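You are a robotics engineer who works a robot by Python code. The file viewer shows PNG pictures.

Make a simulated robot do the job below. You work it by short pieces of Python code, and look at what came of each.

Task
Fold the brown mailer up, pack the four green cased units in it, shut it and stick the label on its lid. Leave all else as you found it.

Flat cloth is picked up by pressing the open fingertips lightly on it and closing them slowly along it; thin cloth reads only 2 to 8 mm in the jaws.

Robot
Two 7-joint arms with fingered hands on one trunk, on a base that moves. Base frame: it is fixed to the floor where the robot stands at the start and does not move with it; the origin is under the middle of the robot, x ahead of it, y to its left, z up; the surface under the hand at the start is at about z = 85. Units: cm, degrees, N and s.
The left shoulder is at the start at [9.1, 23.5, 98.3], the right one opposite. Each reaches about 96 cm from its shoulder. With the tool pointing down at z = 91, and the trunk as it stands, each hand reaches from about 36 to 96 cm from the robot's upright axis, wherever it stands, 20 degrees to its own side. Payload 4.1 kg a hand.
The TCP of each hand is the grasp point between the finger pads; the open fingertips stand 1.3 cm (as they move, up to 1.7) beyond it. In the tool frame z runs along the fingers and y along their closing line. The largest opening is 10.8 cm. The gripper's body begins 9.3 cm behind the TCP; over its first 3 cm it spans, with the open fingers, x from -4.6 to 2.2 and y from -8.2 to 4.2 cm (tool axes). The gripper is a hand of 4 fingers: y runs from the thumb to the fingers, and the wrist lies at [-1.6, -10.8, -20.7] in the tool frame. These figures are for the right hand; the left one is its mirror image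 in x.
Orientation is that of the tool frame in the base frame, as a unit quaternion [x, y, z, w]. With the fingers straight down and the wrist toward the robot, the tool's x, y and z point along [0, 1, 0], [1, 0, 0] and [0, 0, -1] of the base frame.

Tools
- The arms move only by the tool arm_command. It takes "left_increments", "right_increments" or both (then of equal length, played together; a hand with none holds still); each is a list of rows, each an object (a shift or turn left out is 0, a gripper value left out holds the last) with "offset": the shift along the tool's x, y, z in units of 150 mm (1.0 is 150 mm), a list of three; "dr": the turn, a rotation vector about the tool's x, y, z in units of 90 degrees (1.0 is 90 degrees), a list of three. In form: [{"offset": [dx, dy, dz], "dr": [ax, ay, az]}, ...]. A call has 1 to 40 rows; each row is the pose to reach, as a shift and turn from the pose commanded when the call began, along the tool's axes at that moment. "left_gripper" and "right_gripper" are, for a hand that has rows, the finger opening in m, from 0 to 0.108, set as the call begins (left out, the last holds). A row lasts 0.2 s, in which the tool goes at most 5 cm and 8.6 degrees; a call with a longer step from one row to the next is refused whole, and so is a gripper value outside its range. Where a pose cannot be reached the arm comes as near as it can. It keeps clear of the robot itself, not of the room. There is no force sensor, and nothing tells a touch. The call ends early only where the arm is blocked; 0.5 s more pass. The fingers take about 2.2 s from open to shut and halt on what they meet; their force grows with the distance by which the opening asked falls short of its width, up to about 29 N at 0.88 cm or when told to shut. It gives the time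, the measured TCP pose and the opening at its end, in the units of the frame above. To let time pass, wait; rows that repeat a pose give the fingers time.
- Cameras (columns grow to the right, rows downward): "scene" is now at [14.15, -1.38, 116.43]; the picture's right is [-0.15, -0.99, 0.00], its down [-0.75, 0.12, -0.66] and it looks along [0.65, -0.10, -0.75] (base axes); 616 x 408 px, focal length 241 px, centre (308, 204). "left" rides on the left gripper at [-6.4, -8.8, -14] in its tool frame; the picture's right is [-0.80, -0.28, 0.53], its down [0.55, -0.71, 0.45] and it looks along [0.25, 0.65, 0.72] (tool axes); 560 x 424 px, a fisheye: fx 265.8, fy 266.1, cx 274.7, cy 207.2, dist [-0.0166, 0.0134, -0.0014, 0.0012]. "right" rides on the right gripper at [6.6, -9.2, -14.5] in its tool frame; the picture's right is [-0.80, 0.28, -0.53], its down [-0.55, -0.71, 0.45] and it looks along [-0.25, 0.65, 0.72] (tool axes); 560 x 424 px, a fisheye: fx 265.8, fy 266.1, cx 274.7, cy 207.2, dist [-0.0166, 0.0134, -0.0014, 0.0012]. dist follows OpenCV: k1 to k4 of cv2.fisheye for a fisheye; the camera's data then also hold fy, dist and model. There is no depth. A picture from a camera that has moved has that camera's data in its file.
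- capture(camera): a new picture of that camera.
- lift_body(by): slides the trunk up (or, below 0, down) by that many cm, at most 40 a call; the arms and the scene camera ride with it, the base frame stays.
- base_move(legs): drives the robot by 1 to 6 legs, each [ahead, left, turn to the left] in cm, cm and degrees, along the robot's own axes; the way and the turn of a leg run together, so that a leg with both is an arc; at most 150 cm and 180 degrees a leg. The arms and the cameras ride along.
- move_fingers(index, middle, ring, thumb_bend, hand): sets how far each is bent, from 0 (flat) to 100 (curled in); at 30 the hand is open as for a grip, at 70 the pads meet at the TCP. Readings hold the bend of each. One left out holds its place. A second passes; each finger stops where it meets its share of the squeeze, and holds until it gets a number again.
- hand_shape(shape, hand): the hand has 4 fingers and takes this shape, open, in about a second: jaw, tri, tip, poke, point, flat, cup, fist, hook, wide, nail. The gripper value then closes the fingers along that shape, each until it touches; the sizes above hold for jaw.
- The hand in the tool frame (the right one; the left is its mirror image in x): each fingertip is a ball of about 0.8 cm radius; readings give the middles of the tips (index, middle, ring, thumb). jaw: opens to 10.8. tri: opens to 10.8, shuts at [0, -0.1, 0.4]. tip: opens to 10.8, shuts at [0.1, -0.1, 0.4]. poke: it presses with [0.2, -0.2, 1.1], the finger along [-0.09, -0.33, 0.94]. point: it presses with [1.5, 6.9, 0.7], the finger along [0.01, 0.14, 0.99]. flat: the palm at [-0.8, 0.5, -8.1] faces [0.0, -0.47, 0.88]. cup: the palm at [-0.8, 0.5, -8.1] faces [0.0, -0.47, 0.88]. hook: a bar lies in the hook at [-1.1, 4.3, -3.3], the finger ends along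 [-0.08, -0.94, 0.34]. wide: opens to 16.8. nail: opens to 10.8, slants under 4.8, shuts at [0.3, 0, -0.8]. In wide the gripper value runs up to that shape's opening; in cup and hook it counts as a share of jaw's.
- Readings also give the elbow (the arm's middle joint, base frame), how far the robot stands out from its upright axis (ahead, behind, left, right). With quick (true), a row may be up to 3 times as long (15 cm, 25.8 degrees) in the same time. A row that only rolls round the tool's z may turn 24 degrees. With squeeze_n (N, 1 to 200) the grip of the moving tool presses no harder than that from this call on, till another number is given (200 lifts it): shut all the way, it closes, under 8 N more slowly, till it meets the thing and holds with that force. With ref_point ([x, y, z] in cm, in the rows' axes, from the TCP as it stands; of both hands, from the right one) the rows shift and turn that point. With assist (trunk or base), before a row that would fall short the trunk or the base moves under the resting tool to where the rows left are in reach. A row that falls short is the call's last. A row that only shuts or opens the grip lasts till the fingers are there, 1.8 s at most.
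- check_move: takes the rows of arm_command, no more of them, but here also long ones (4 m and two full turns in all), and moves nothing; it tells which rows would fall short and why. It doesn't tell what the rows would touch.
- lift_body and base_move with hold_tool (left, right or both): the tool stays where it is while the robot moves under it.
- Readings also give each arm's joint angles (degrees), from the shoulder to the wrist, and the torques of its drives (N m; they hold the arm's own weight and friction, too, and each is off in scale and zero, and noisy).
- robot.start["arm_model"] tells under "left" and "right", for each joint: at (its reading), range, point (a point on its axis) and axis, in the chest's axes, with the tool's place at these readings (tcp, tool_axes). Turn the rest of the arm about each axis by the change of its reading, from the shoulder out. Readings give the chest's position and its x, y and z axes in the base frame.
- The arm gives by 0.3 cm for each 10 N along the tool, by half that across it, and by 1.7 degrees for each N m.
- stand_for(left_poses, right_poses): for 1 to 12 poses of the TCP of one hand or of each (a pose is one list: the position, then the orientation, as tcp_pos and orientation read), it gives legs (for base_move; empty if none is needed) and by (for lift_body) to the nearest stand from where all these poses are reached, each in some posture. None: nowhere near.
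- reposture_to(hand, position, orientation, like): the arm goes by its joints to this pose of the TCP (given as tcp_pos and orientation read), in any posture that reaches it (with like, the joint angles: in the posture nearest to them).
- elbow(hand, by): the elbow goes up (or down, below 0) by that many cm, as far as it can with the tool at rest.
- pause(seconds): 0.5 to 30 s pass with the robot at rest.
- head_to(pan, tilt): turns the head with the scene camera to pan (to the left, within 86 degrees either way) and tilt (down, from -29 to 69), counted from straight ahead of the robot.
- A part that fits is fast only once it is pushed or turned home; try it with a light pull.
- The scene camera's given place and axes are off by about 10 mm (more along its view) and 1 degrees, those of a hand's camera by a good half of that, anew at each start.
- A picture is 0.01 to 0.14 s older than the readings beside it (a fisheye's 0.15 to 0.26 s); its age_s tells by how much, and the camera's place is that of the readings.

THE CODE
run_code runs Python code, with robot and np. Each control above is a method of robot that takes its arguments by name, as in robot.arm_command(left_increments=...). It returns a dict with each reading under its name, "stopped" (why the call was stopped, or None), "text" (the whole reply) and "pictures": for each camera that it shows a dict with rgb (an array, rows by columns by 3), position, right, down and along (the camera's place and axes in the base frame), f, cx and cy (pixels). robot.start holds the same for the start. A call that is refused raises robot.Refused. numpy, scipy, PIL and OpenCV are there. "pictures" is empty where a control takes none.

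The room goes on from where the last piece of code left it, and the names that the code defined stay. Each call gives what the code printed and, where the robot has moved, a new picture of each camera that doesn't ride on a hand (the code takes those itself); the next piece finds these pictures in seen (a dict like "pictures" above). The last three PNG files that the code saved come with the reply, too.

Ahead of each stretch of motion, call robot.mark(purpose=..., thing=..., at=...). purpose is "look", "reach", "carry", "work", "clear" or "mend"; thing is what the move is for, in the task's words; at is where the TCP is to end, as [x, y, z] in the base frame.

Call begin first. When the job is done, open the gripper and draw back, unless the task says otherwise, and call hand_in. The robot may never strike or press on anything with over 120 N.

Request:
begin()

```text
The code runs in /workdir/runs/start0.
time_s: 0.0
left_tcp_pos: [58.5, 24.01, 100.41]
left_orientation: [0.707, 0.707, -0.001, -0.001]
left_finger_gap: 10.74
left_shape: jaw
left_bend: [30.0, 30.0, 30.0, 30.0]
left_fingertips: [[-0.96, 6.09, 0.51], [1.01, 6.16, 0.35], [2.79, 6.27, -0.04], [0.68, -6.12, 0.13]]
left_joint angles: [73.1, 65.2, -30.4, 125.5, 75.7, -106.7, 66.9]
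left_joint torques: [18.3, 8.1, 8.32, -2.55, -1.33, 0.26, 0.01]
left_elbow: [35.33, 51.03, 101.44]
right_tcp_pos: [54.48, -28.96, 105.99]
right_orientation: [0.707, 0.707, 0.0, -0.001]
right_finger_gap: 10.76
right_shape: jaw
right_bend: [30.0, 30.0, 30.0, 30.0]
right_fingertips: [[0.83, 6.08, 0.41], [-0.98, 6.21, 0.39], [-2.79, 6.17, -0.06], [-0.74, -6.04, 0.24]]
right_joint angles: [80.5, 76.1, -28.6, 101.9, -97.2, 104.4, -139.0]
right_joint torques: [17.35, 6.33, 8.48, -3.46, 0.22, -0.71, -0.09]
right_elbow: [30.24, -54.0, 107.44]
trunk travel left (down, up): [-47.5, 46.5]
robot x, y, heading: [-0.11, -0.04, 0.1]
stands out: [66.7, 28.9, 59.1, 62.3]
chest position: [0.3, -0.03, 96.83]
chest axes: [[1.0, 0.0, -0.0039], [0.0, 1.0, 0.0003], [0.0039, -0.0003, 1.0]]
head pan, tilt: [-8.8, 48.7]
at 0 s; pictures: scene
```

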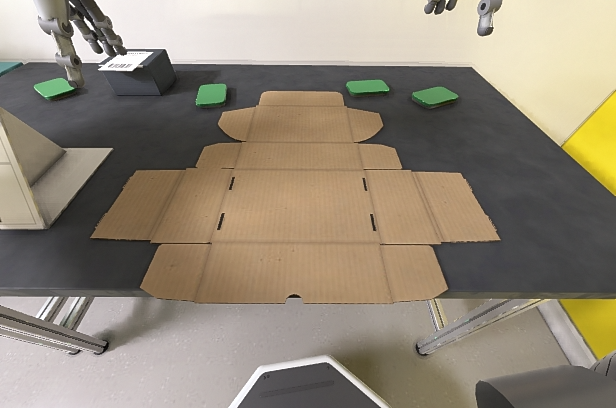

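```python
import numpy as np, cv2, json
from PIL import Image
st=robot.start
print([k for k in st.keys()])
print(st['arm_model'])
pics={}
for c in ['scene','left','right']:
    r=robot.capture(camera=c)
    p=r['pictures'][c]
    pics[c]=p
    print(c,{k:v for k,v in p.items() if k!='rgb'})
def save(p,name,s=2,crop=None):
    im=p['rgb'] if isinstance(p,dict) else p
    if crop is not None:
        x0,y0,x1,y1=crop; im=im[y0:y1,x0:x1]
    Image.fromarray(im).resize((int(im.shape[1]*s),int(im.shape[0]*s)),Image.LANCZOS).save(name)
save(pics['scene'],'s0.png',3)
save(pics['left'],'l0.png',2)
save(pics['right'],'r0.png',2)
```

```text
['stopped', 'text', 'time_s', 'left_tcp_pos', 'left_orientation', 'left_finger_gap', 'left_shape', 'left_bend', 'left_fingertips', 'left_joint angles', 'left_joint torques', 'left_elbow', 'right_tcp_pos', 'right_orientation', 'right_finger_gap', 'right_shape', 'right_bend', 'right_fingertips', 'right_joint angles', 'right_joint torques', 'right_elbow', 'trunk travel left (down, up)', 'robot x, y, heading', 'stands out', 'chest position', 'chest axes', 'head pan, tilt', 'pictures', 'arm_model']
{'left': {'at': [73.1, 65.23, -30.38, 125.45, 75.69, -106.7, 66.87], 'range': [[-66.0, 170.0], [-23.0, 147.0], [-147.0, 147.0], [2.0, 144.0], [-164.0, 164.0], [-115.0, 115.0], [-172.0, 172.0]], 'point': [[6.63, 16.59, 0.05], [8.7, 23.5, 1.53], [16.05, 32.31, 1.95], [35.11, 51.21, 4.77], [39.18, 42.9, 10.76], [46.74, 25.69, 24.66], [50.08, 25.69, 20.29]], 'axis': [[0.0011, -0.9554, -0.2953], [0.2872, -0.2825, 0.9153], [-0.6396, -0.7678, -0.0363], [0.4699, -0.3532, -0.809], [-0.1245, 0.8808, -0.4569], [-0.7306, -0.3929, -0.5584], [-0.6072, 0.0001, 0.7945]], 'slides': [False, False, False, False, False, False, False], 'tcp': [57.7, 24.07, 4.04], 'tool_axes':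 [[-0.0001, 1.0, -0.0002], [1.0, 0.0001, 0.0068], [0.0068, -0.0002, -1.0]]}, 'right': {'at': [80.54, 76.12, -28.61, 101.86, -97.21, 104.38, -139.03], 'range': [[-66.0, 170.0], [-23.0, 147.0], [-147.0, 147.0], [2.0, 144.0], [-164.0, 164.0], [-115.0, 115.0], [-172.0, 172.0]], 'point': [[6.63, -16.54, 0.06], [8.77, -23.36, 1.81], [14.6, -33.05, 3.81], [29.95, -54.16, 10.66], [36.42, -49.75, 18.42], [42.68, -30.56, 30.22], [46.02, -30.56, 25.85]], 'axis': [[-0.0011, -0.9553, 0.2958], [-0.1607, -0.2917, -0.9429], [0.5084, -0.8433, 0.1743], [-0.6657, -0.2565, 0.7007], [0.4301, 0.6355, 0.6412], [-0.5214, 0.7547, -0.3981], [0.607, 0.0001, -0.7947]], 'slides': [False, False, False, False, False, False, False], 'tcp': [53.63, -28.94, 9.6], 'tool_axes': [[-0.0004, 1.0, -0.0002], [1.0, 0.0004, 0.0065], [0.0065, -0.0002, -1.0]]}}
scene {'position': array([ 14.15,  -1.38, 116.43]), 'right': array([-1.532e-01, -9.882e-01,  3.000e-04]), 'down': array([-0.7453,  0.1153, -0.6567]), 'along': array([ 0.6489, -0.1008, -0.7541]), 'f': 241.4, 'cx': 308.0, 'cy': 204.0, 'age_s': 0.017}
left {'position': array([ 49.79,  17.61, 114.35]), 'right': array([-0.2832, -0.7978, -0.5323]), 'down': array([-0.7064,  0.5489, -0.447 ]), 'along': array([ 0.6487,  0.2494, -0.7189]), 'f': 265.8, 'cx': 274.7, 'cy': 207.2, 'fy': 266.1, 'dist': array([-0.0166,  0.0134, -0.0014,  0.0012]), 'model': 'fisheye', 'age_s': 0.184}
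right {'position': array([ 45.24, -22.47, 120.46]), 'right': array([ 0.284 , -0.7974,  0.5324]), 'down': array([-0.7066, -0.5495, -0.4459]), 'along': array([ 0.648 , -0.2496, -0.7195]), 'f': 265.8, 'cx': 274.7, 'cy': 207.2, 'fy': 266.1, 'dist': array([-0.0166,  0.0134, -0.0014,  0.0012]), 'model': 'fisheye', 'age_s': 0.234}
at 0 s; pictures: s0.png, l0.png, r0.png
```

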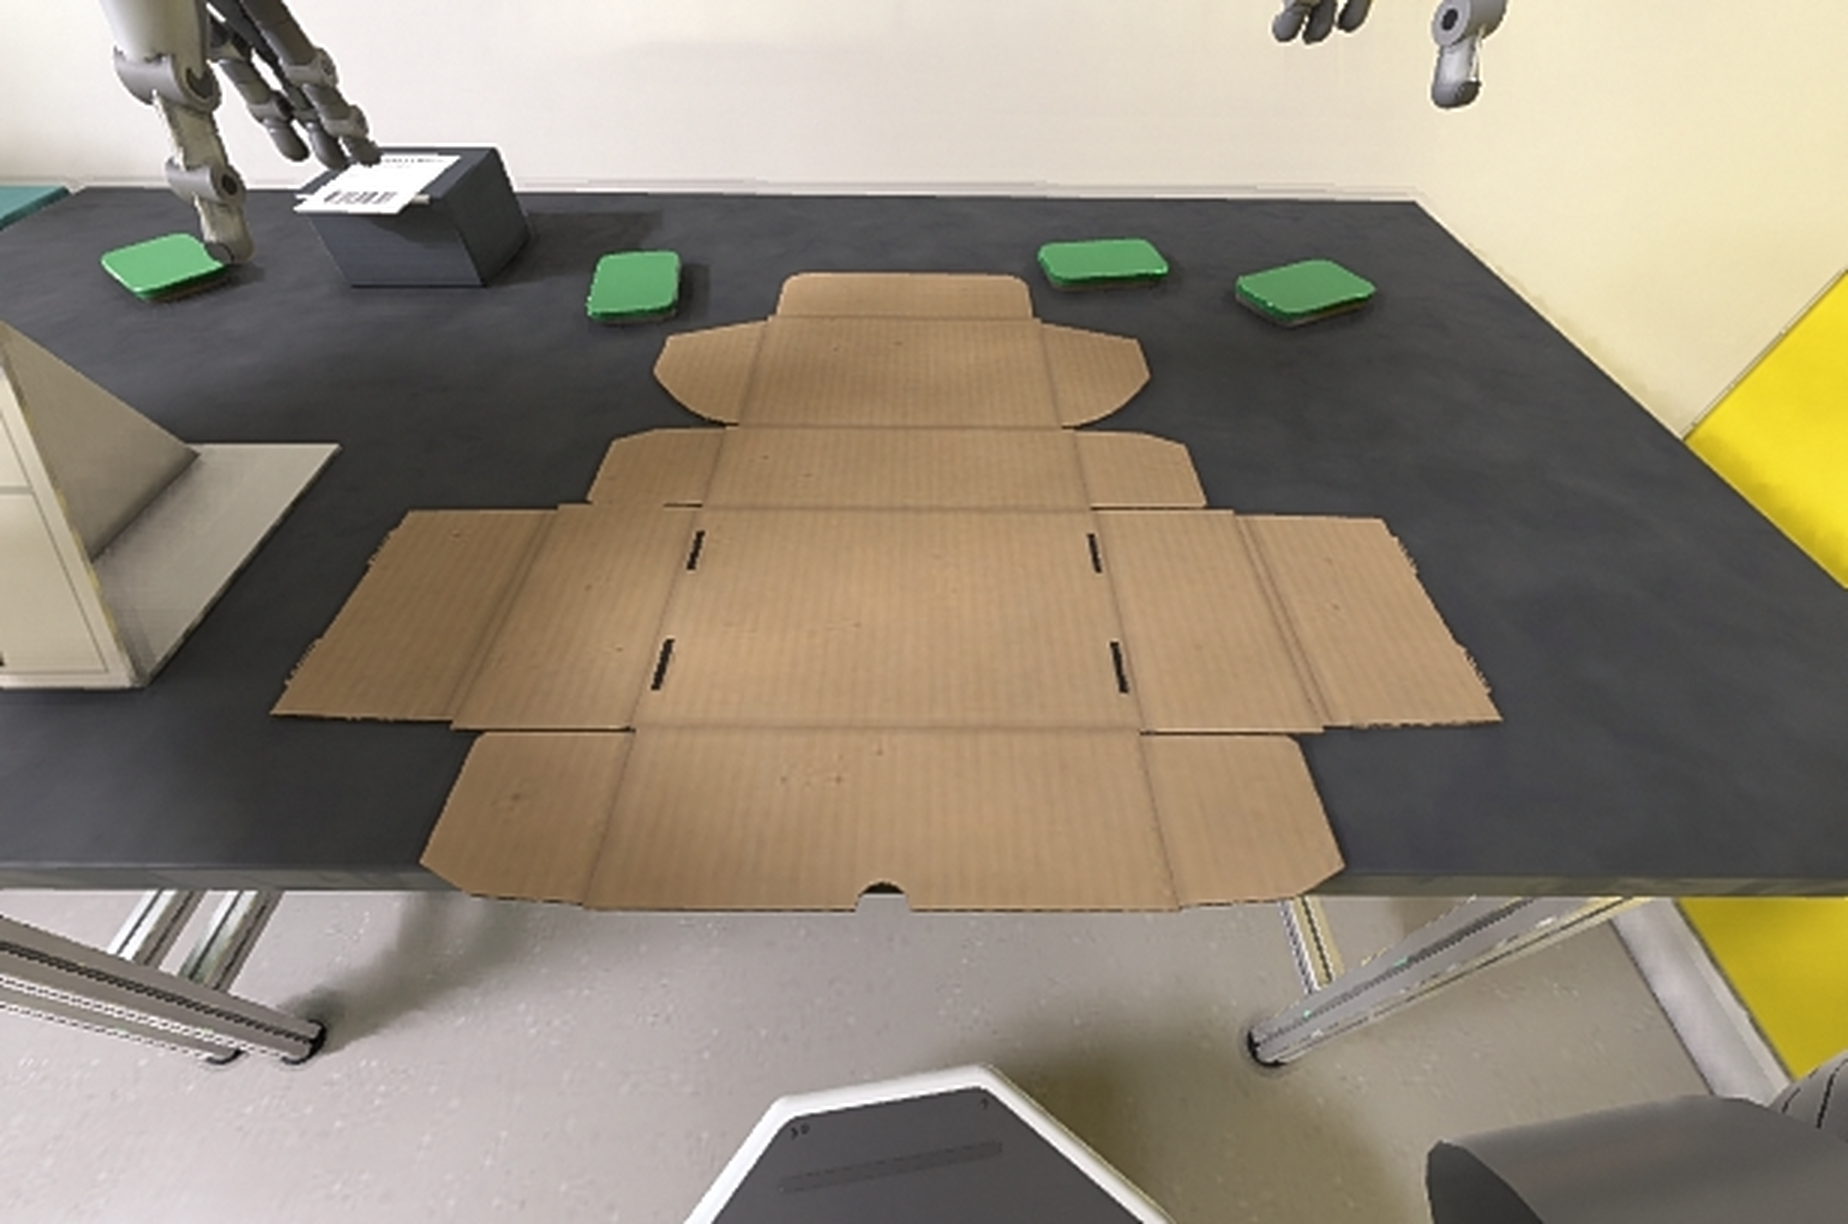

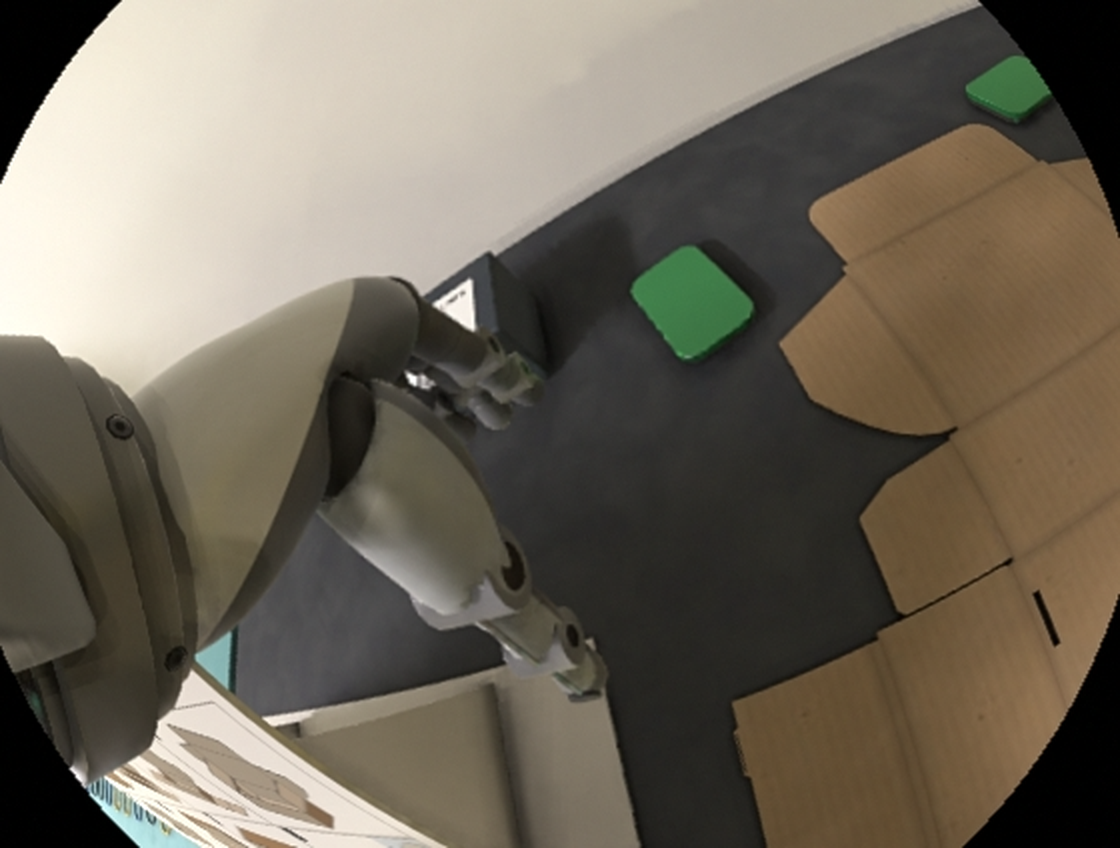

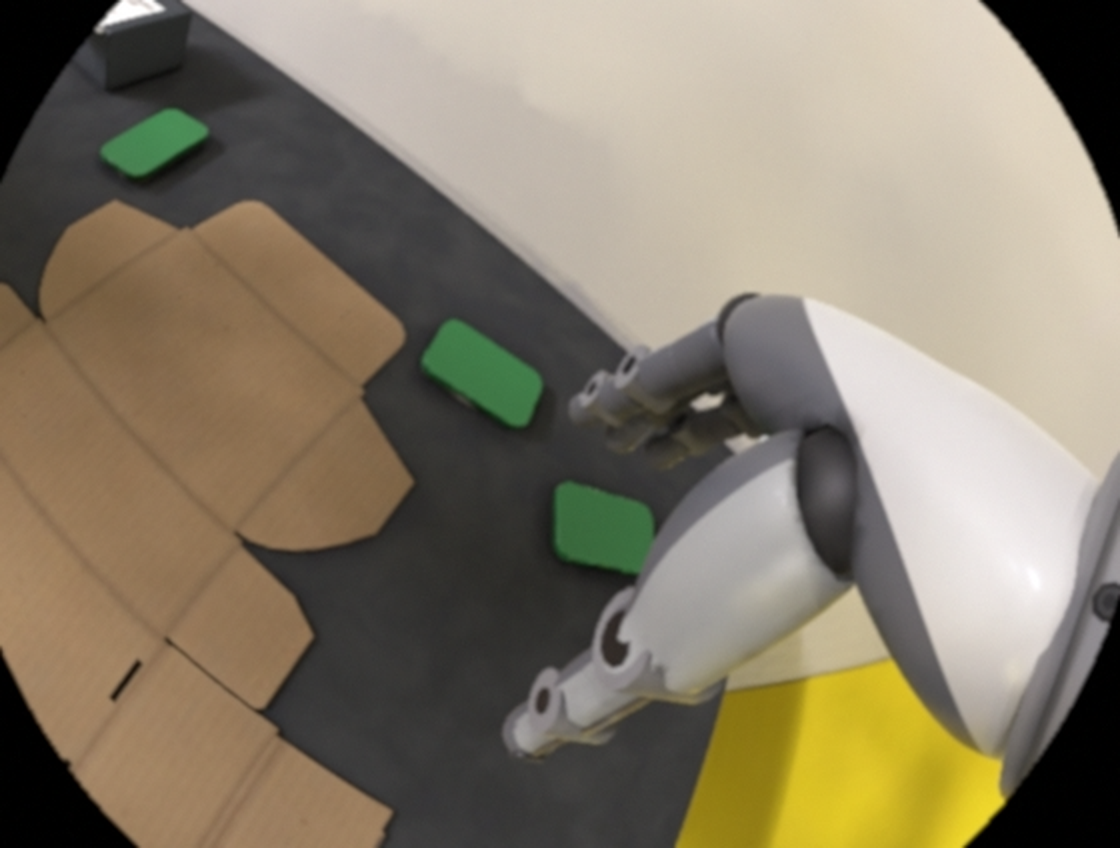

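```python
robot.mark(purpose="look",thing="folding instruction sheet",at=[58.5,24,100.4])
r=robot.head_to(pan=45,tilt=30)
p=robot.capture(camera='scene')['pictures']['scene']
pics['sheet']=p
print({k:v for k,v in p.items() if k!='rgb'})
save(p,'s1.png',3)
```

```text
{'position': array([ 12.79,   7.28, 119.59]), 'right': array([ 0.7059, -0.7083, -0.0029]), 'down': array([-0.3579, -0.3532, -0.8644]), 'along': array([ 0.6112,  0.6112, -0.5029]), 'f': 241.4, 'cx': 308.0, 'cy': 204.0, 'age_s': 0.047}
at 2 s; pictures: scene, s1.png
```

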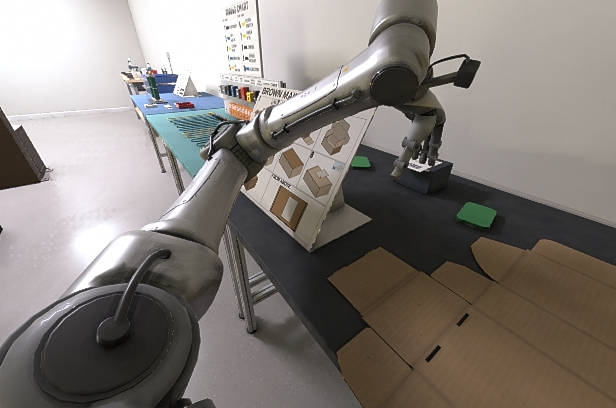

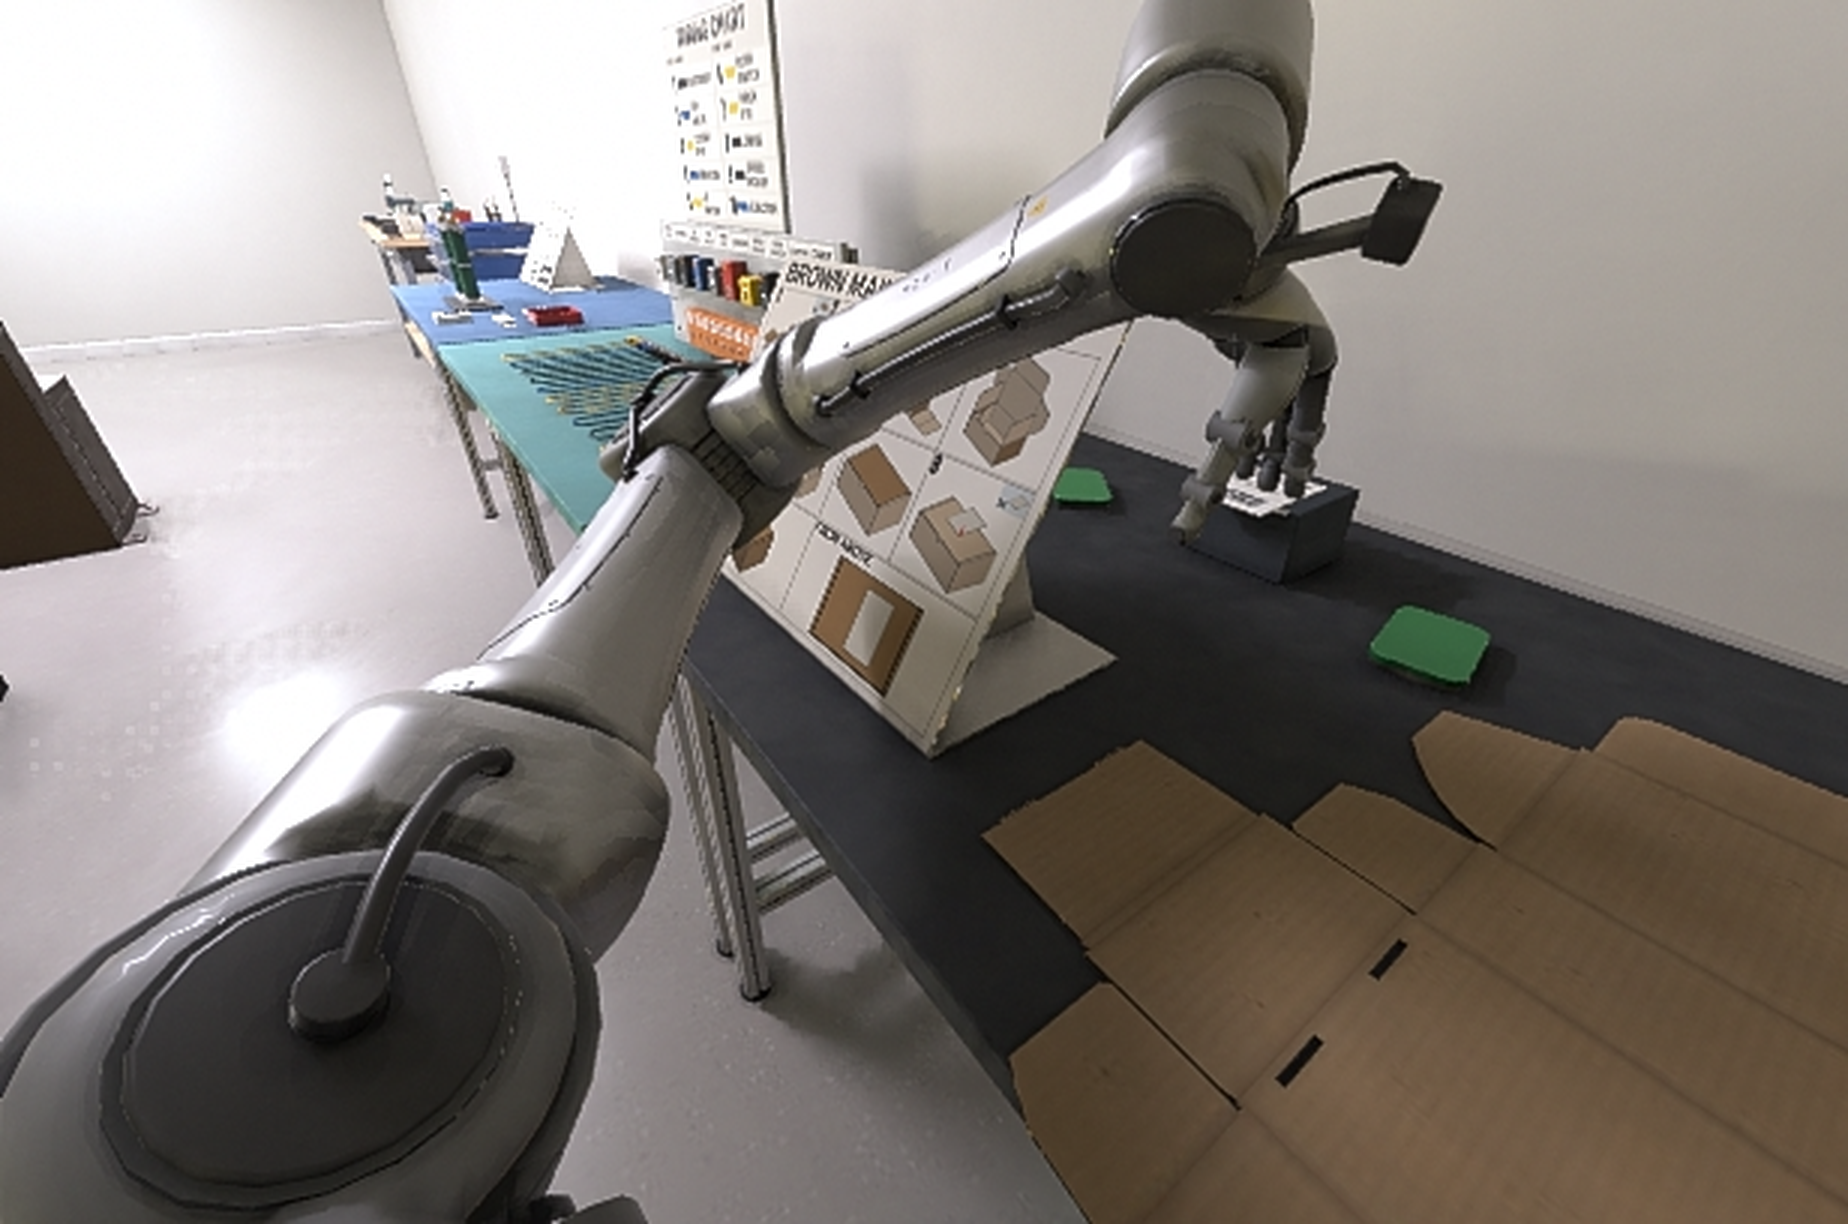

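```python
from scipy.spatial.transform import Rotation as Rot
def ray(p,u,v):
    if p.get('model')=='fisheye':
        K=np.array([[p['f'],0,p['cx']],[0,p['fy'],p['cy']],[0,0,1]])
        x,y=cv2.fisheye.undistortPoints(np.array([[[u,v]]],float),K,np.array(p['dist']))[0,0]
    else:
        x=(u-p['cx'])/p['f']; y=(v-p['cy'])/p['f']
    d=x*np.array(p['right'])+y*np.array(p['down'])+np.array(p['along'])
    return np.array(p['position'],float),d/np.linalg.norm(d)
def onz(p,u,v,z=85.):
    o,d=ray(p,u,v); return o+d*(z-o[2])/d[2]
def proj(p,X):
    X=np.atleast_2d(np.array(X,float))-np.array(p['position'])
    x=X@p['right'];y=X@p['down'];z=X@p['along']
    if p.get('model')=='fisheye':
        r=np.hypot(x,y);th=np.arctan2(r,z);k=p['dist']
        thd=th*(1+k[0]*th**2+k[1]*th**4+k[2]*th**6+k[3]*th**8)
        return np.c_[p['cx']+p['f']*thd*x/r,p['cy']+p['fy']*thd*y/r]
    return np.c_[p['cx']+p['f']*x/z,p['cy']+p['f']*y/z]
def tri(*obs):
    A=np.zeros((3,3));b=np.zeros(3);rs=[]
    for p,u,v in obs:
        o,d=ray(p,u,v);M=np.eye(3)-np.outer(d,d);A+=M;b+=M@o;rs.append((o,M))
    X=np.linalg.solve(A,b)
    return X,[round(float(np.linalg.norm(M@(X-o))),2) for o,M in rs]
np.set_printoptions(precision=2,suppress=True,linewidth=160)
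S=pics['scene'];L=pics['left'];R=pics['right'];S2=pics['sheet']
def s3(u,v): return ((u+.5)/3-.5,(v+.5)/3-.5)
def s2(u,v): return ((u+.5)/2-.5,(v+.5)/2-.5)
pts={'baseFL':(636,729),'baseFR':(1141,731),'baseBL':(703,507),'baseBR':(1091,510),
'frontL':(584,908),'frontR':(1180,909),'backTopL':(738,426),'backTopR':(1062,428),'lidL':(772,318),'lidR':(1037,319),'tuckL':(790,274),'tuckR':(1022,276),
'sideL_F':(453,728),'sideL_B':(558,505),'innerL_F':(272,713),'innerL_B':(409,512),'sideR_F':(1323,731),'sideR_B':(1232,511),'innerR_F':(1502,720),'innerR_B':(1384,520),
'earFL_out':(420,860),'earFL_out2':(482,733),'earFR_out':(1345,867),'earFR_out2':(1296,738),'earBL':(587,503),'earBL2':(611,441),'earBR':(1207,505),'earBR2':(1187,446),
'dustL1':(654,371),'dustL2':(667,337),'dustR1':(1150,374),'dustR2':(1139,339),'tableF1':(0,866),'tableF2':(1840,876),'tableBR':(1416,202),'tableBL':(80,187),
'slotLF1':(657,689),'slotLF2':(669,640),'slotLB1':(692,569),'slotLB2':(700,532),'slotRF1':(1124,692),'slotRF2':(1116,643),'slotRB1':(1098,572),'slotRB2':(1092,534)}
for k,(u,v) in pts.items(): print(k,onz(S,*s3(u,v),85.2))
print('tri')
print(tri((S,*s3(703,507)),(L,*s2(1011,561)),(S2,*s3(1416,913))))
print(tri((S,*s3(1091,510)),(R,*s2(167,640))))
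print(tri((S,*s3(738,426)),(L,*s2(956,430)),(R,*s2(45,321)),(S2,*s3(1490,847))))
print(tri((S,*s3(1062,428)),(R,*s2(238,535))))
print(tri((S,*s3(772,318)),(L,*s2(848,267)),(R,*s2(188,229))))
print(tri((S,*s3(1037,319)),(L,*s2(1042,162)),(R,*s2(362,390))))
print(tri((S,*s3(409,512)),(L,*s2(733,702)),(S2,*s3(1140,741))))
print(tri((S,*s3(1384,520)),(R,*s2(392,811))))
```

```text
baseFL [35.61  9.96 85.2 ]
baseFR [ 31.62 -15.05  85.2 ]
baseBL [52.35  7.41 85.2 ]
baseBR [ 48.18 -17.63  85.2 ]
frontL [26.91 11.2  85.2 ]
frontR [ 23.02 -13.65  85.2 ]
backTopL [61.21  5.28 85.2 ]
backTopR [ 57.31 -18.28  85.2 ]
lidL [77.35  2.53 85.2 ]
lidR [ 73.59 -20.63  85.2 ]
tuckL [85.9   0.68 85.2 ]
tuckR [ 82.06 -21.35  85.2 ]
sideL_F [37.08 19.05 85.2 ]
sideL_B [54.01 16.83 85.2 ]
innerL_F [39.43 28.41 85.2 ]
innerL_B [54.77 26.29 85.2 ]
sideR_F [ 30.23 -24.06  85.2 ]
sideR_B [ 46.68 -26.68  85.2 ]
innerR_F [ 29.44 -33.35  85.2 ]
innerR_B [ 44.35 -35.98  85.2 ]
earFL_out [30.16 18.66 85.2 ]
earFL_out2 [36.55 17.54 85.2 ]
earFR_out [ 23.63 -21.48  85.2 ]
earFR_out2 [ 30.06 -22.52  85.2 ]
earBL [53.93 14.98 85.2 ]
earBL2 [60.73 14.3  85.2 ]
earBR [ 47.49 -25.31  85.2 ]
earBR2 [ 53.82 -26.51  85.2 ]
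dustL1 [69.94 12.08 85.2 ]
dustL2 [75.35 11.47 85.2 ]
dustR1 [ 63.4 -27.3  85.2]
dustR2 [ 68.86 -28.34  85.2 ]
tableF1 [32.69 36.76 85.2 ]
tableF2 [ 19.96 -42.53  85.2 ]
tableBR [ 93.45 -69.89  85.2 ]
tableBL [121.55  82.13  85.2 ]
slotLF1 [37.95  9.13 85.2 ]
slotLF2 [41.23  8.76 85.2 ]
slotLB1 [46.66  7.81 85.2 ]
slotLB2 [49.93  7.49 85.2 ]
slotRF1 [ 34.03 -14.99  85.2 ]
slotRF2 [ 37.24 -15.64  85.2 ]
slotRB1 [ 42.66 -16.34  85.2 ]
slotRB2 [ 45.95 -17.    85.2 ]
tri
(array([50.38,  7.22, 85.8 ]), [0.8, 0.76, 0.73])
(array([ 45.14, -17.12,  87.49]), [0.86, 0.86])
(array([57.47,  5.08, 86.03]), [1.39, 1.13, 1.56, 0.18])
(array([ 53.05, -17.56,  87.76]), [0.92, 0.92])
(array([71.56,  2.6 , 86.16]), [1.74, 1.2, 1.29])
(array([ 69.25, -19.02,  85.35]), [1.95, 1.49, 1.26])
(array([51.6 , 24.19, 86.86]), [0.64, 0.42, 0.72])
(array([ 41.92, -33.64,  87.64]), [0.32, 0.32])
at 2 s; pictures: none, as the robot has not moved
```

```python
def avgcap(c,n=4):
    ps=[robot.capture(camera=c)['pictures'][c] for i in range(n)]
    p=dict(ps[-1]); p['rgb']=np.mean([q['rgb'].astype(float) for q in ps],0).round().astype(np.uint8)
    return p
def zoom(p,name,crop,s=8,grid=10,gamma=1.0,marks=None):
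    from PIL import ImageDraw
    x0,y0,x1,y1=crop
    a=p['rgb'][y0:y1,x0:x1]
    if gamma!=1: a=(255*(a/255.)**gamma).astype(np.uint8)
    im=Image.fromarray(a).resize((int((x1-x0)*s),int((y1-y0)*s)),Image.BICUBIC)
    d=ImageDraw.Draw(im)
    if grid:
        for x in range((x0//grid+1)*grid,x1,grid):
            X=(x-x0+.5)*s; d.line([X,0,X,8],fill=(255,0,0)); d.text((X+2,8),str(x),fill=(255,255,0))
        for y in range((y0//grid+1)*grid,y1,grid):
            Y=(y-y0+.5)*s; d.line([0,Y,8,Y],fill=(255,0,0)); d.text((10,Y-5),str(y),fill=(255,255,0))
    if marks is not None:
        for u,v in marks:
            X=(u-x0+.5)*s;Y=(v-y0+.5)*s; d.ellipse([X-3,Y-3,X+3,Y+3],outline=(0,255,255))
    im.save(name)
zoom(S,'a.png',(80,130,310,315),7,gamma=0.8)
zoom(S,'b.png',(290,130,520,315),7,gamma=0.8)
zoom(S2,'c.png',(220,70,400,270),7)
```

```text
at 2 s; pictures: a.png, b.png, c.png
```

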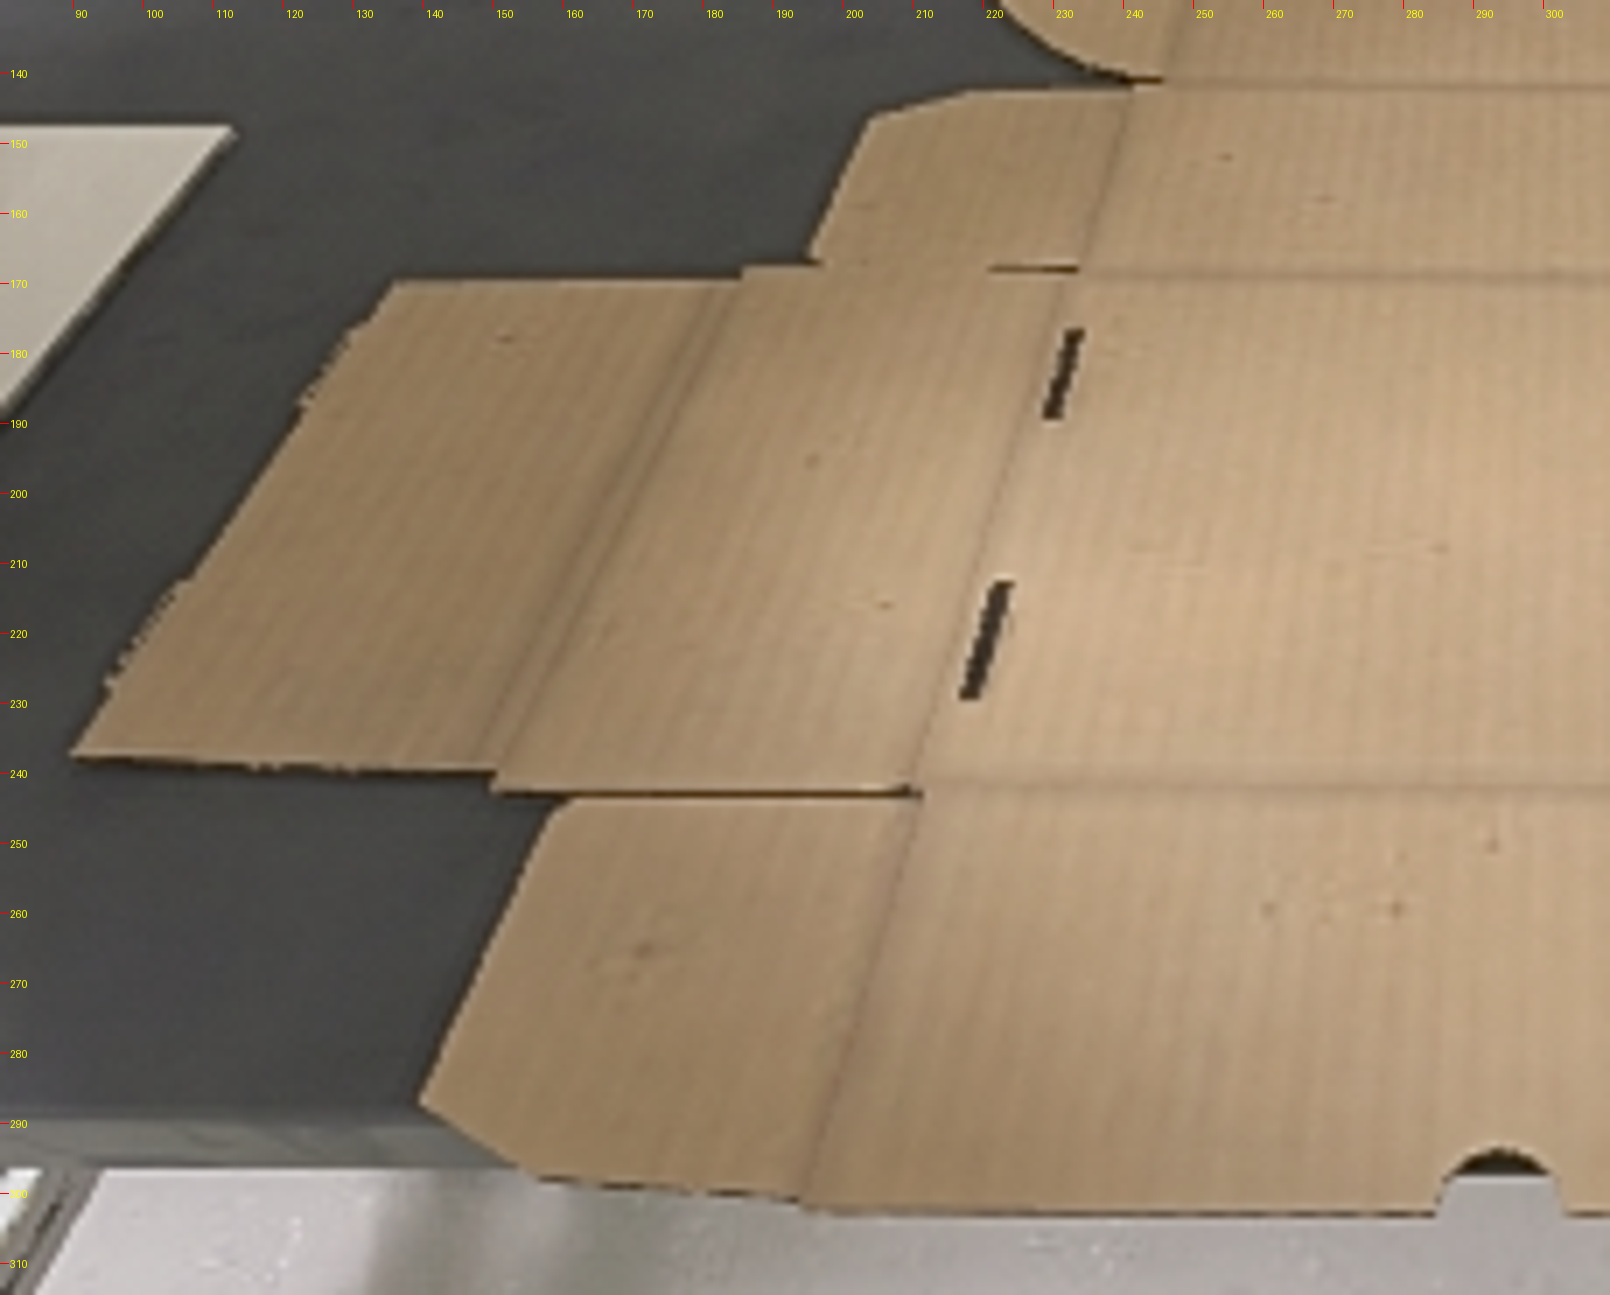

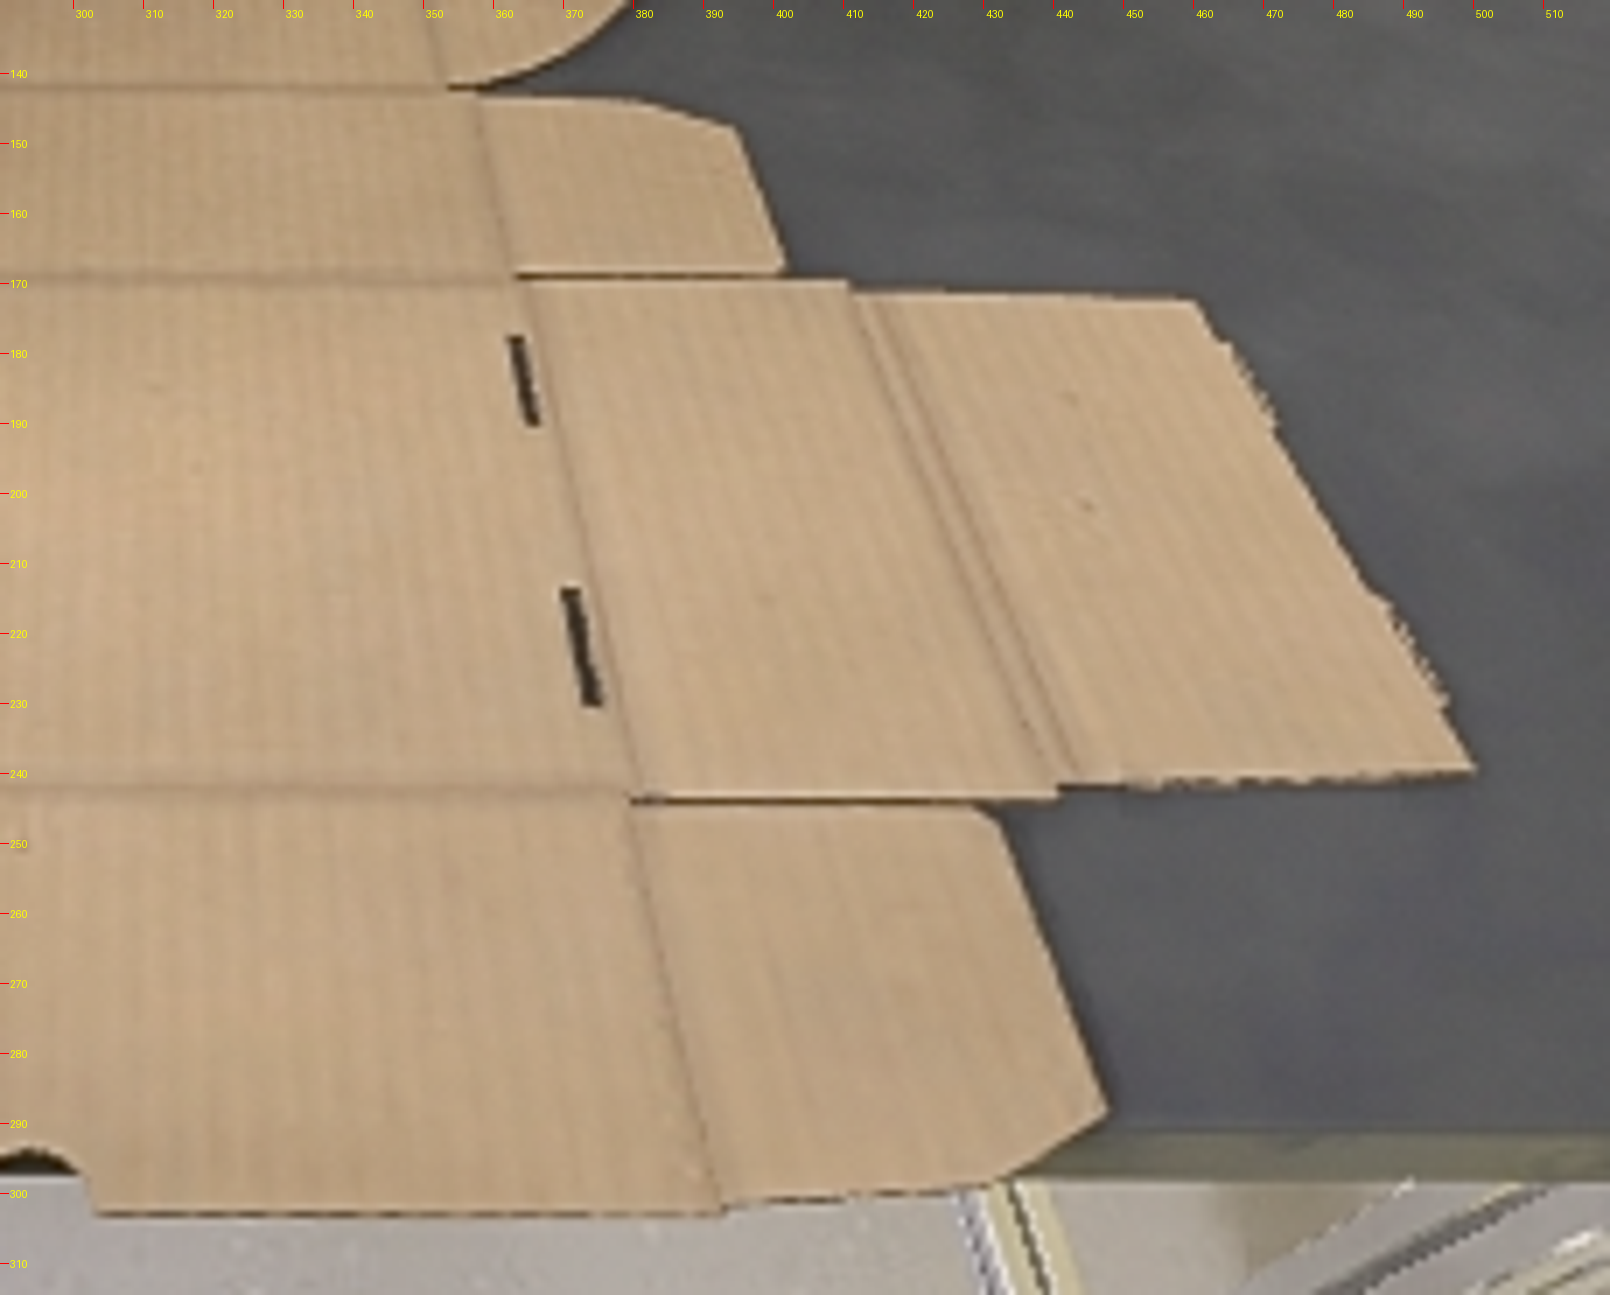

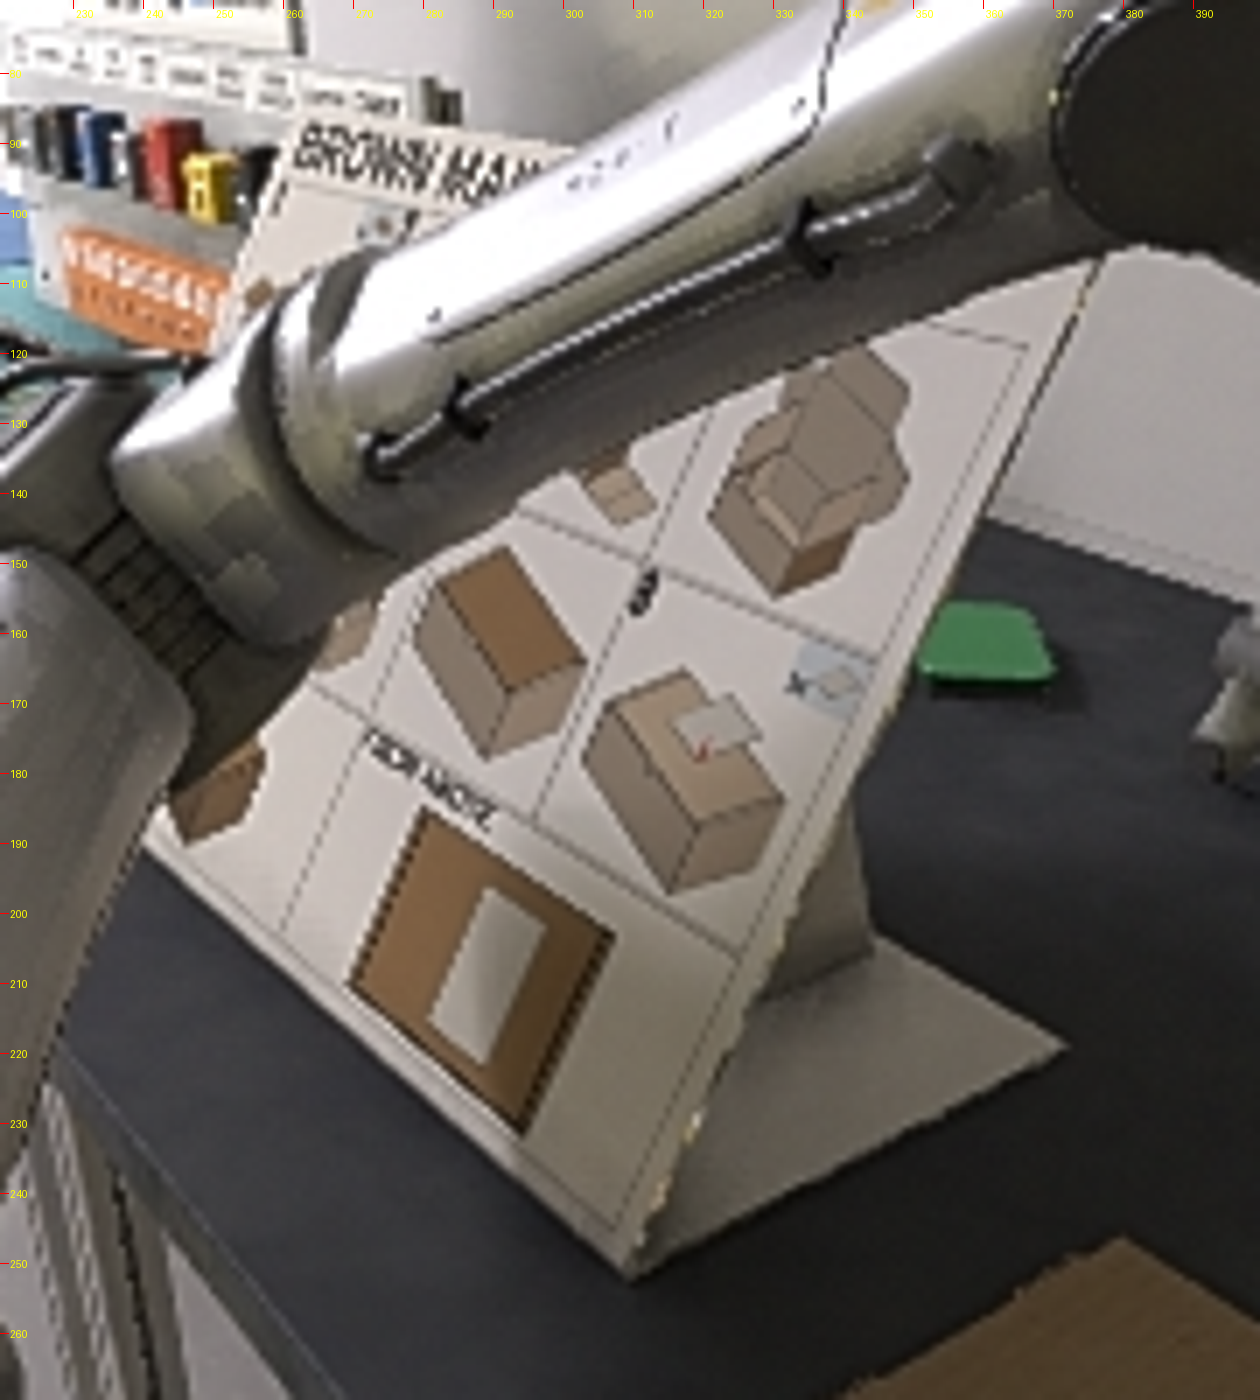

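```python
L=avgcap('left');R=avgcap('right');S2=avgcap('scene')
zoom(L,'a.png',(350,20,560,424),4,gamma=0.8)
zoom(R,'b.png',(0,80,230,424),4,gamma=0.8)
zoom(S2,'c.png',(310,225,616,408),5,gamma=0.7)
```

```text
at 2 s; pictures: a.png, b.png, c.png
```

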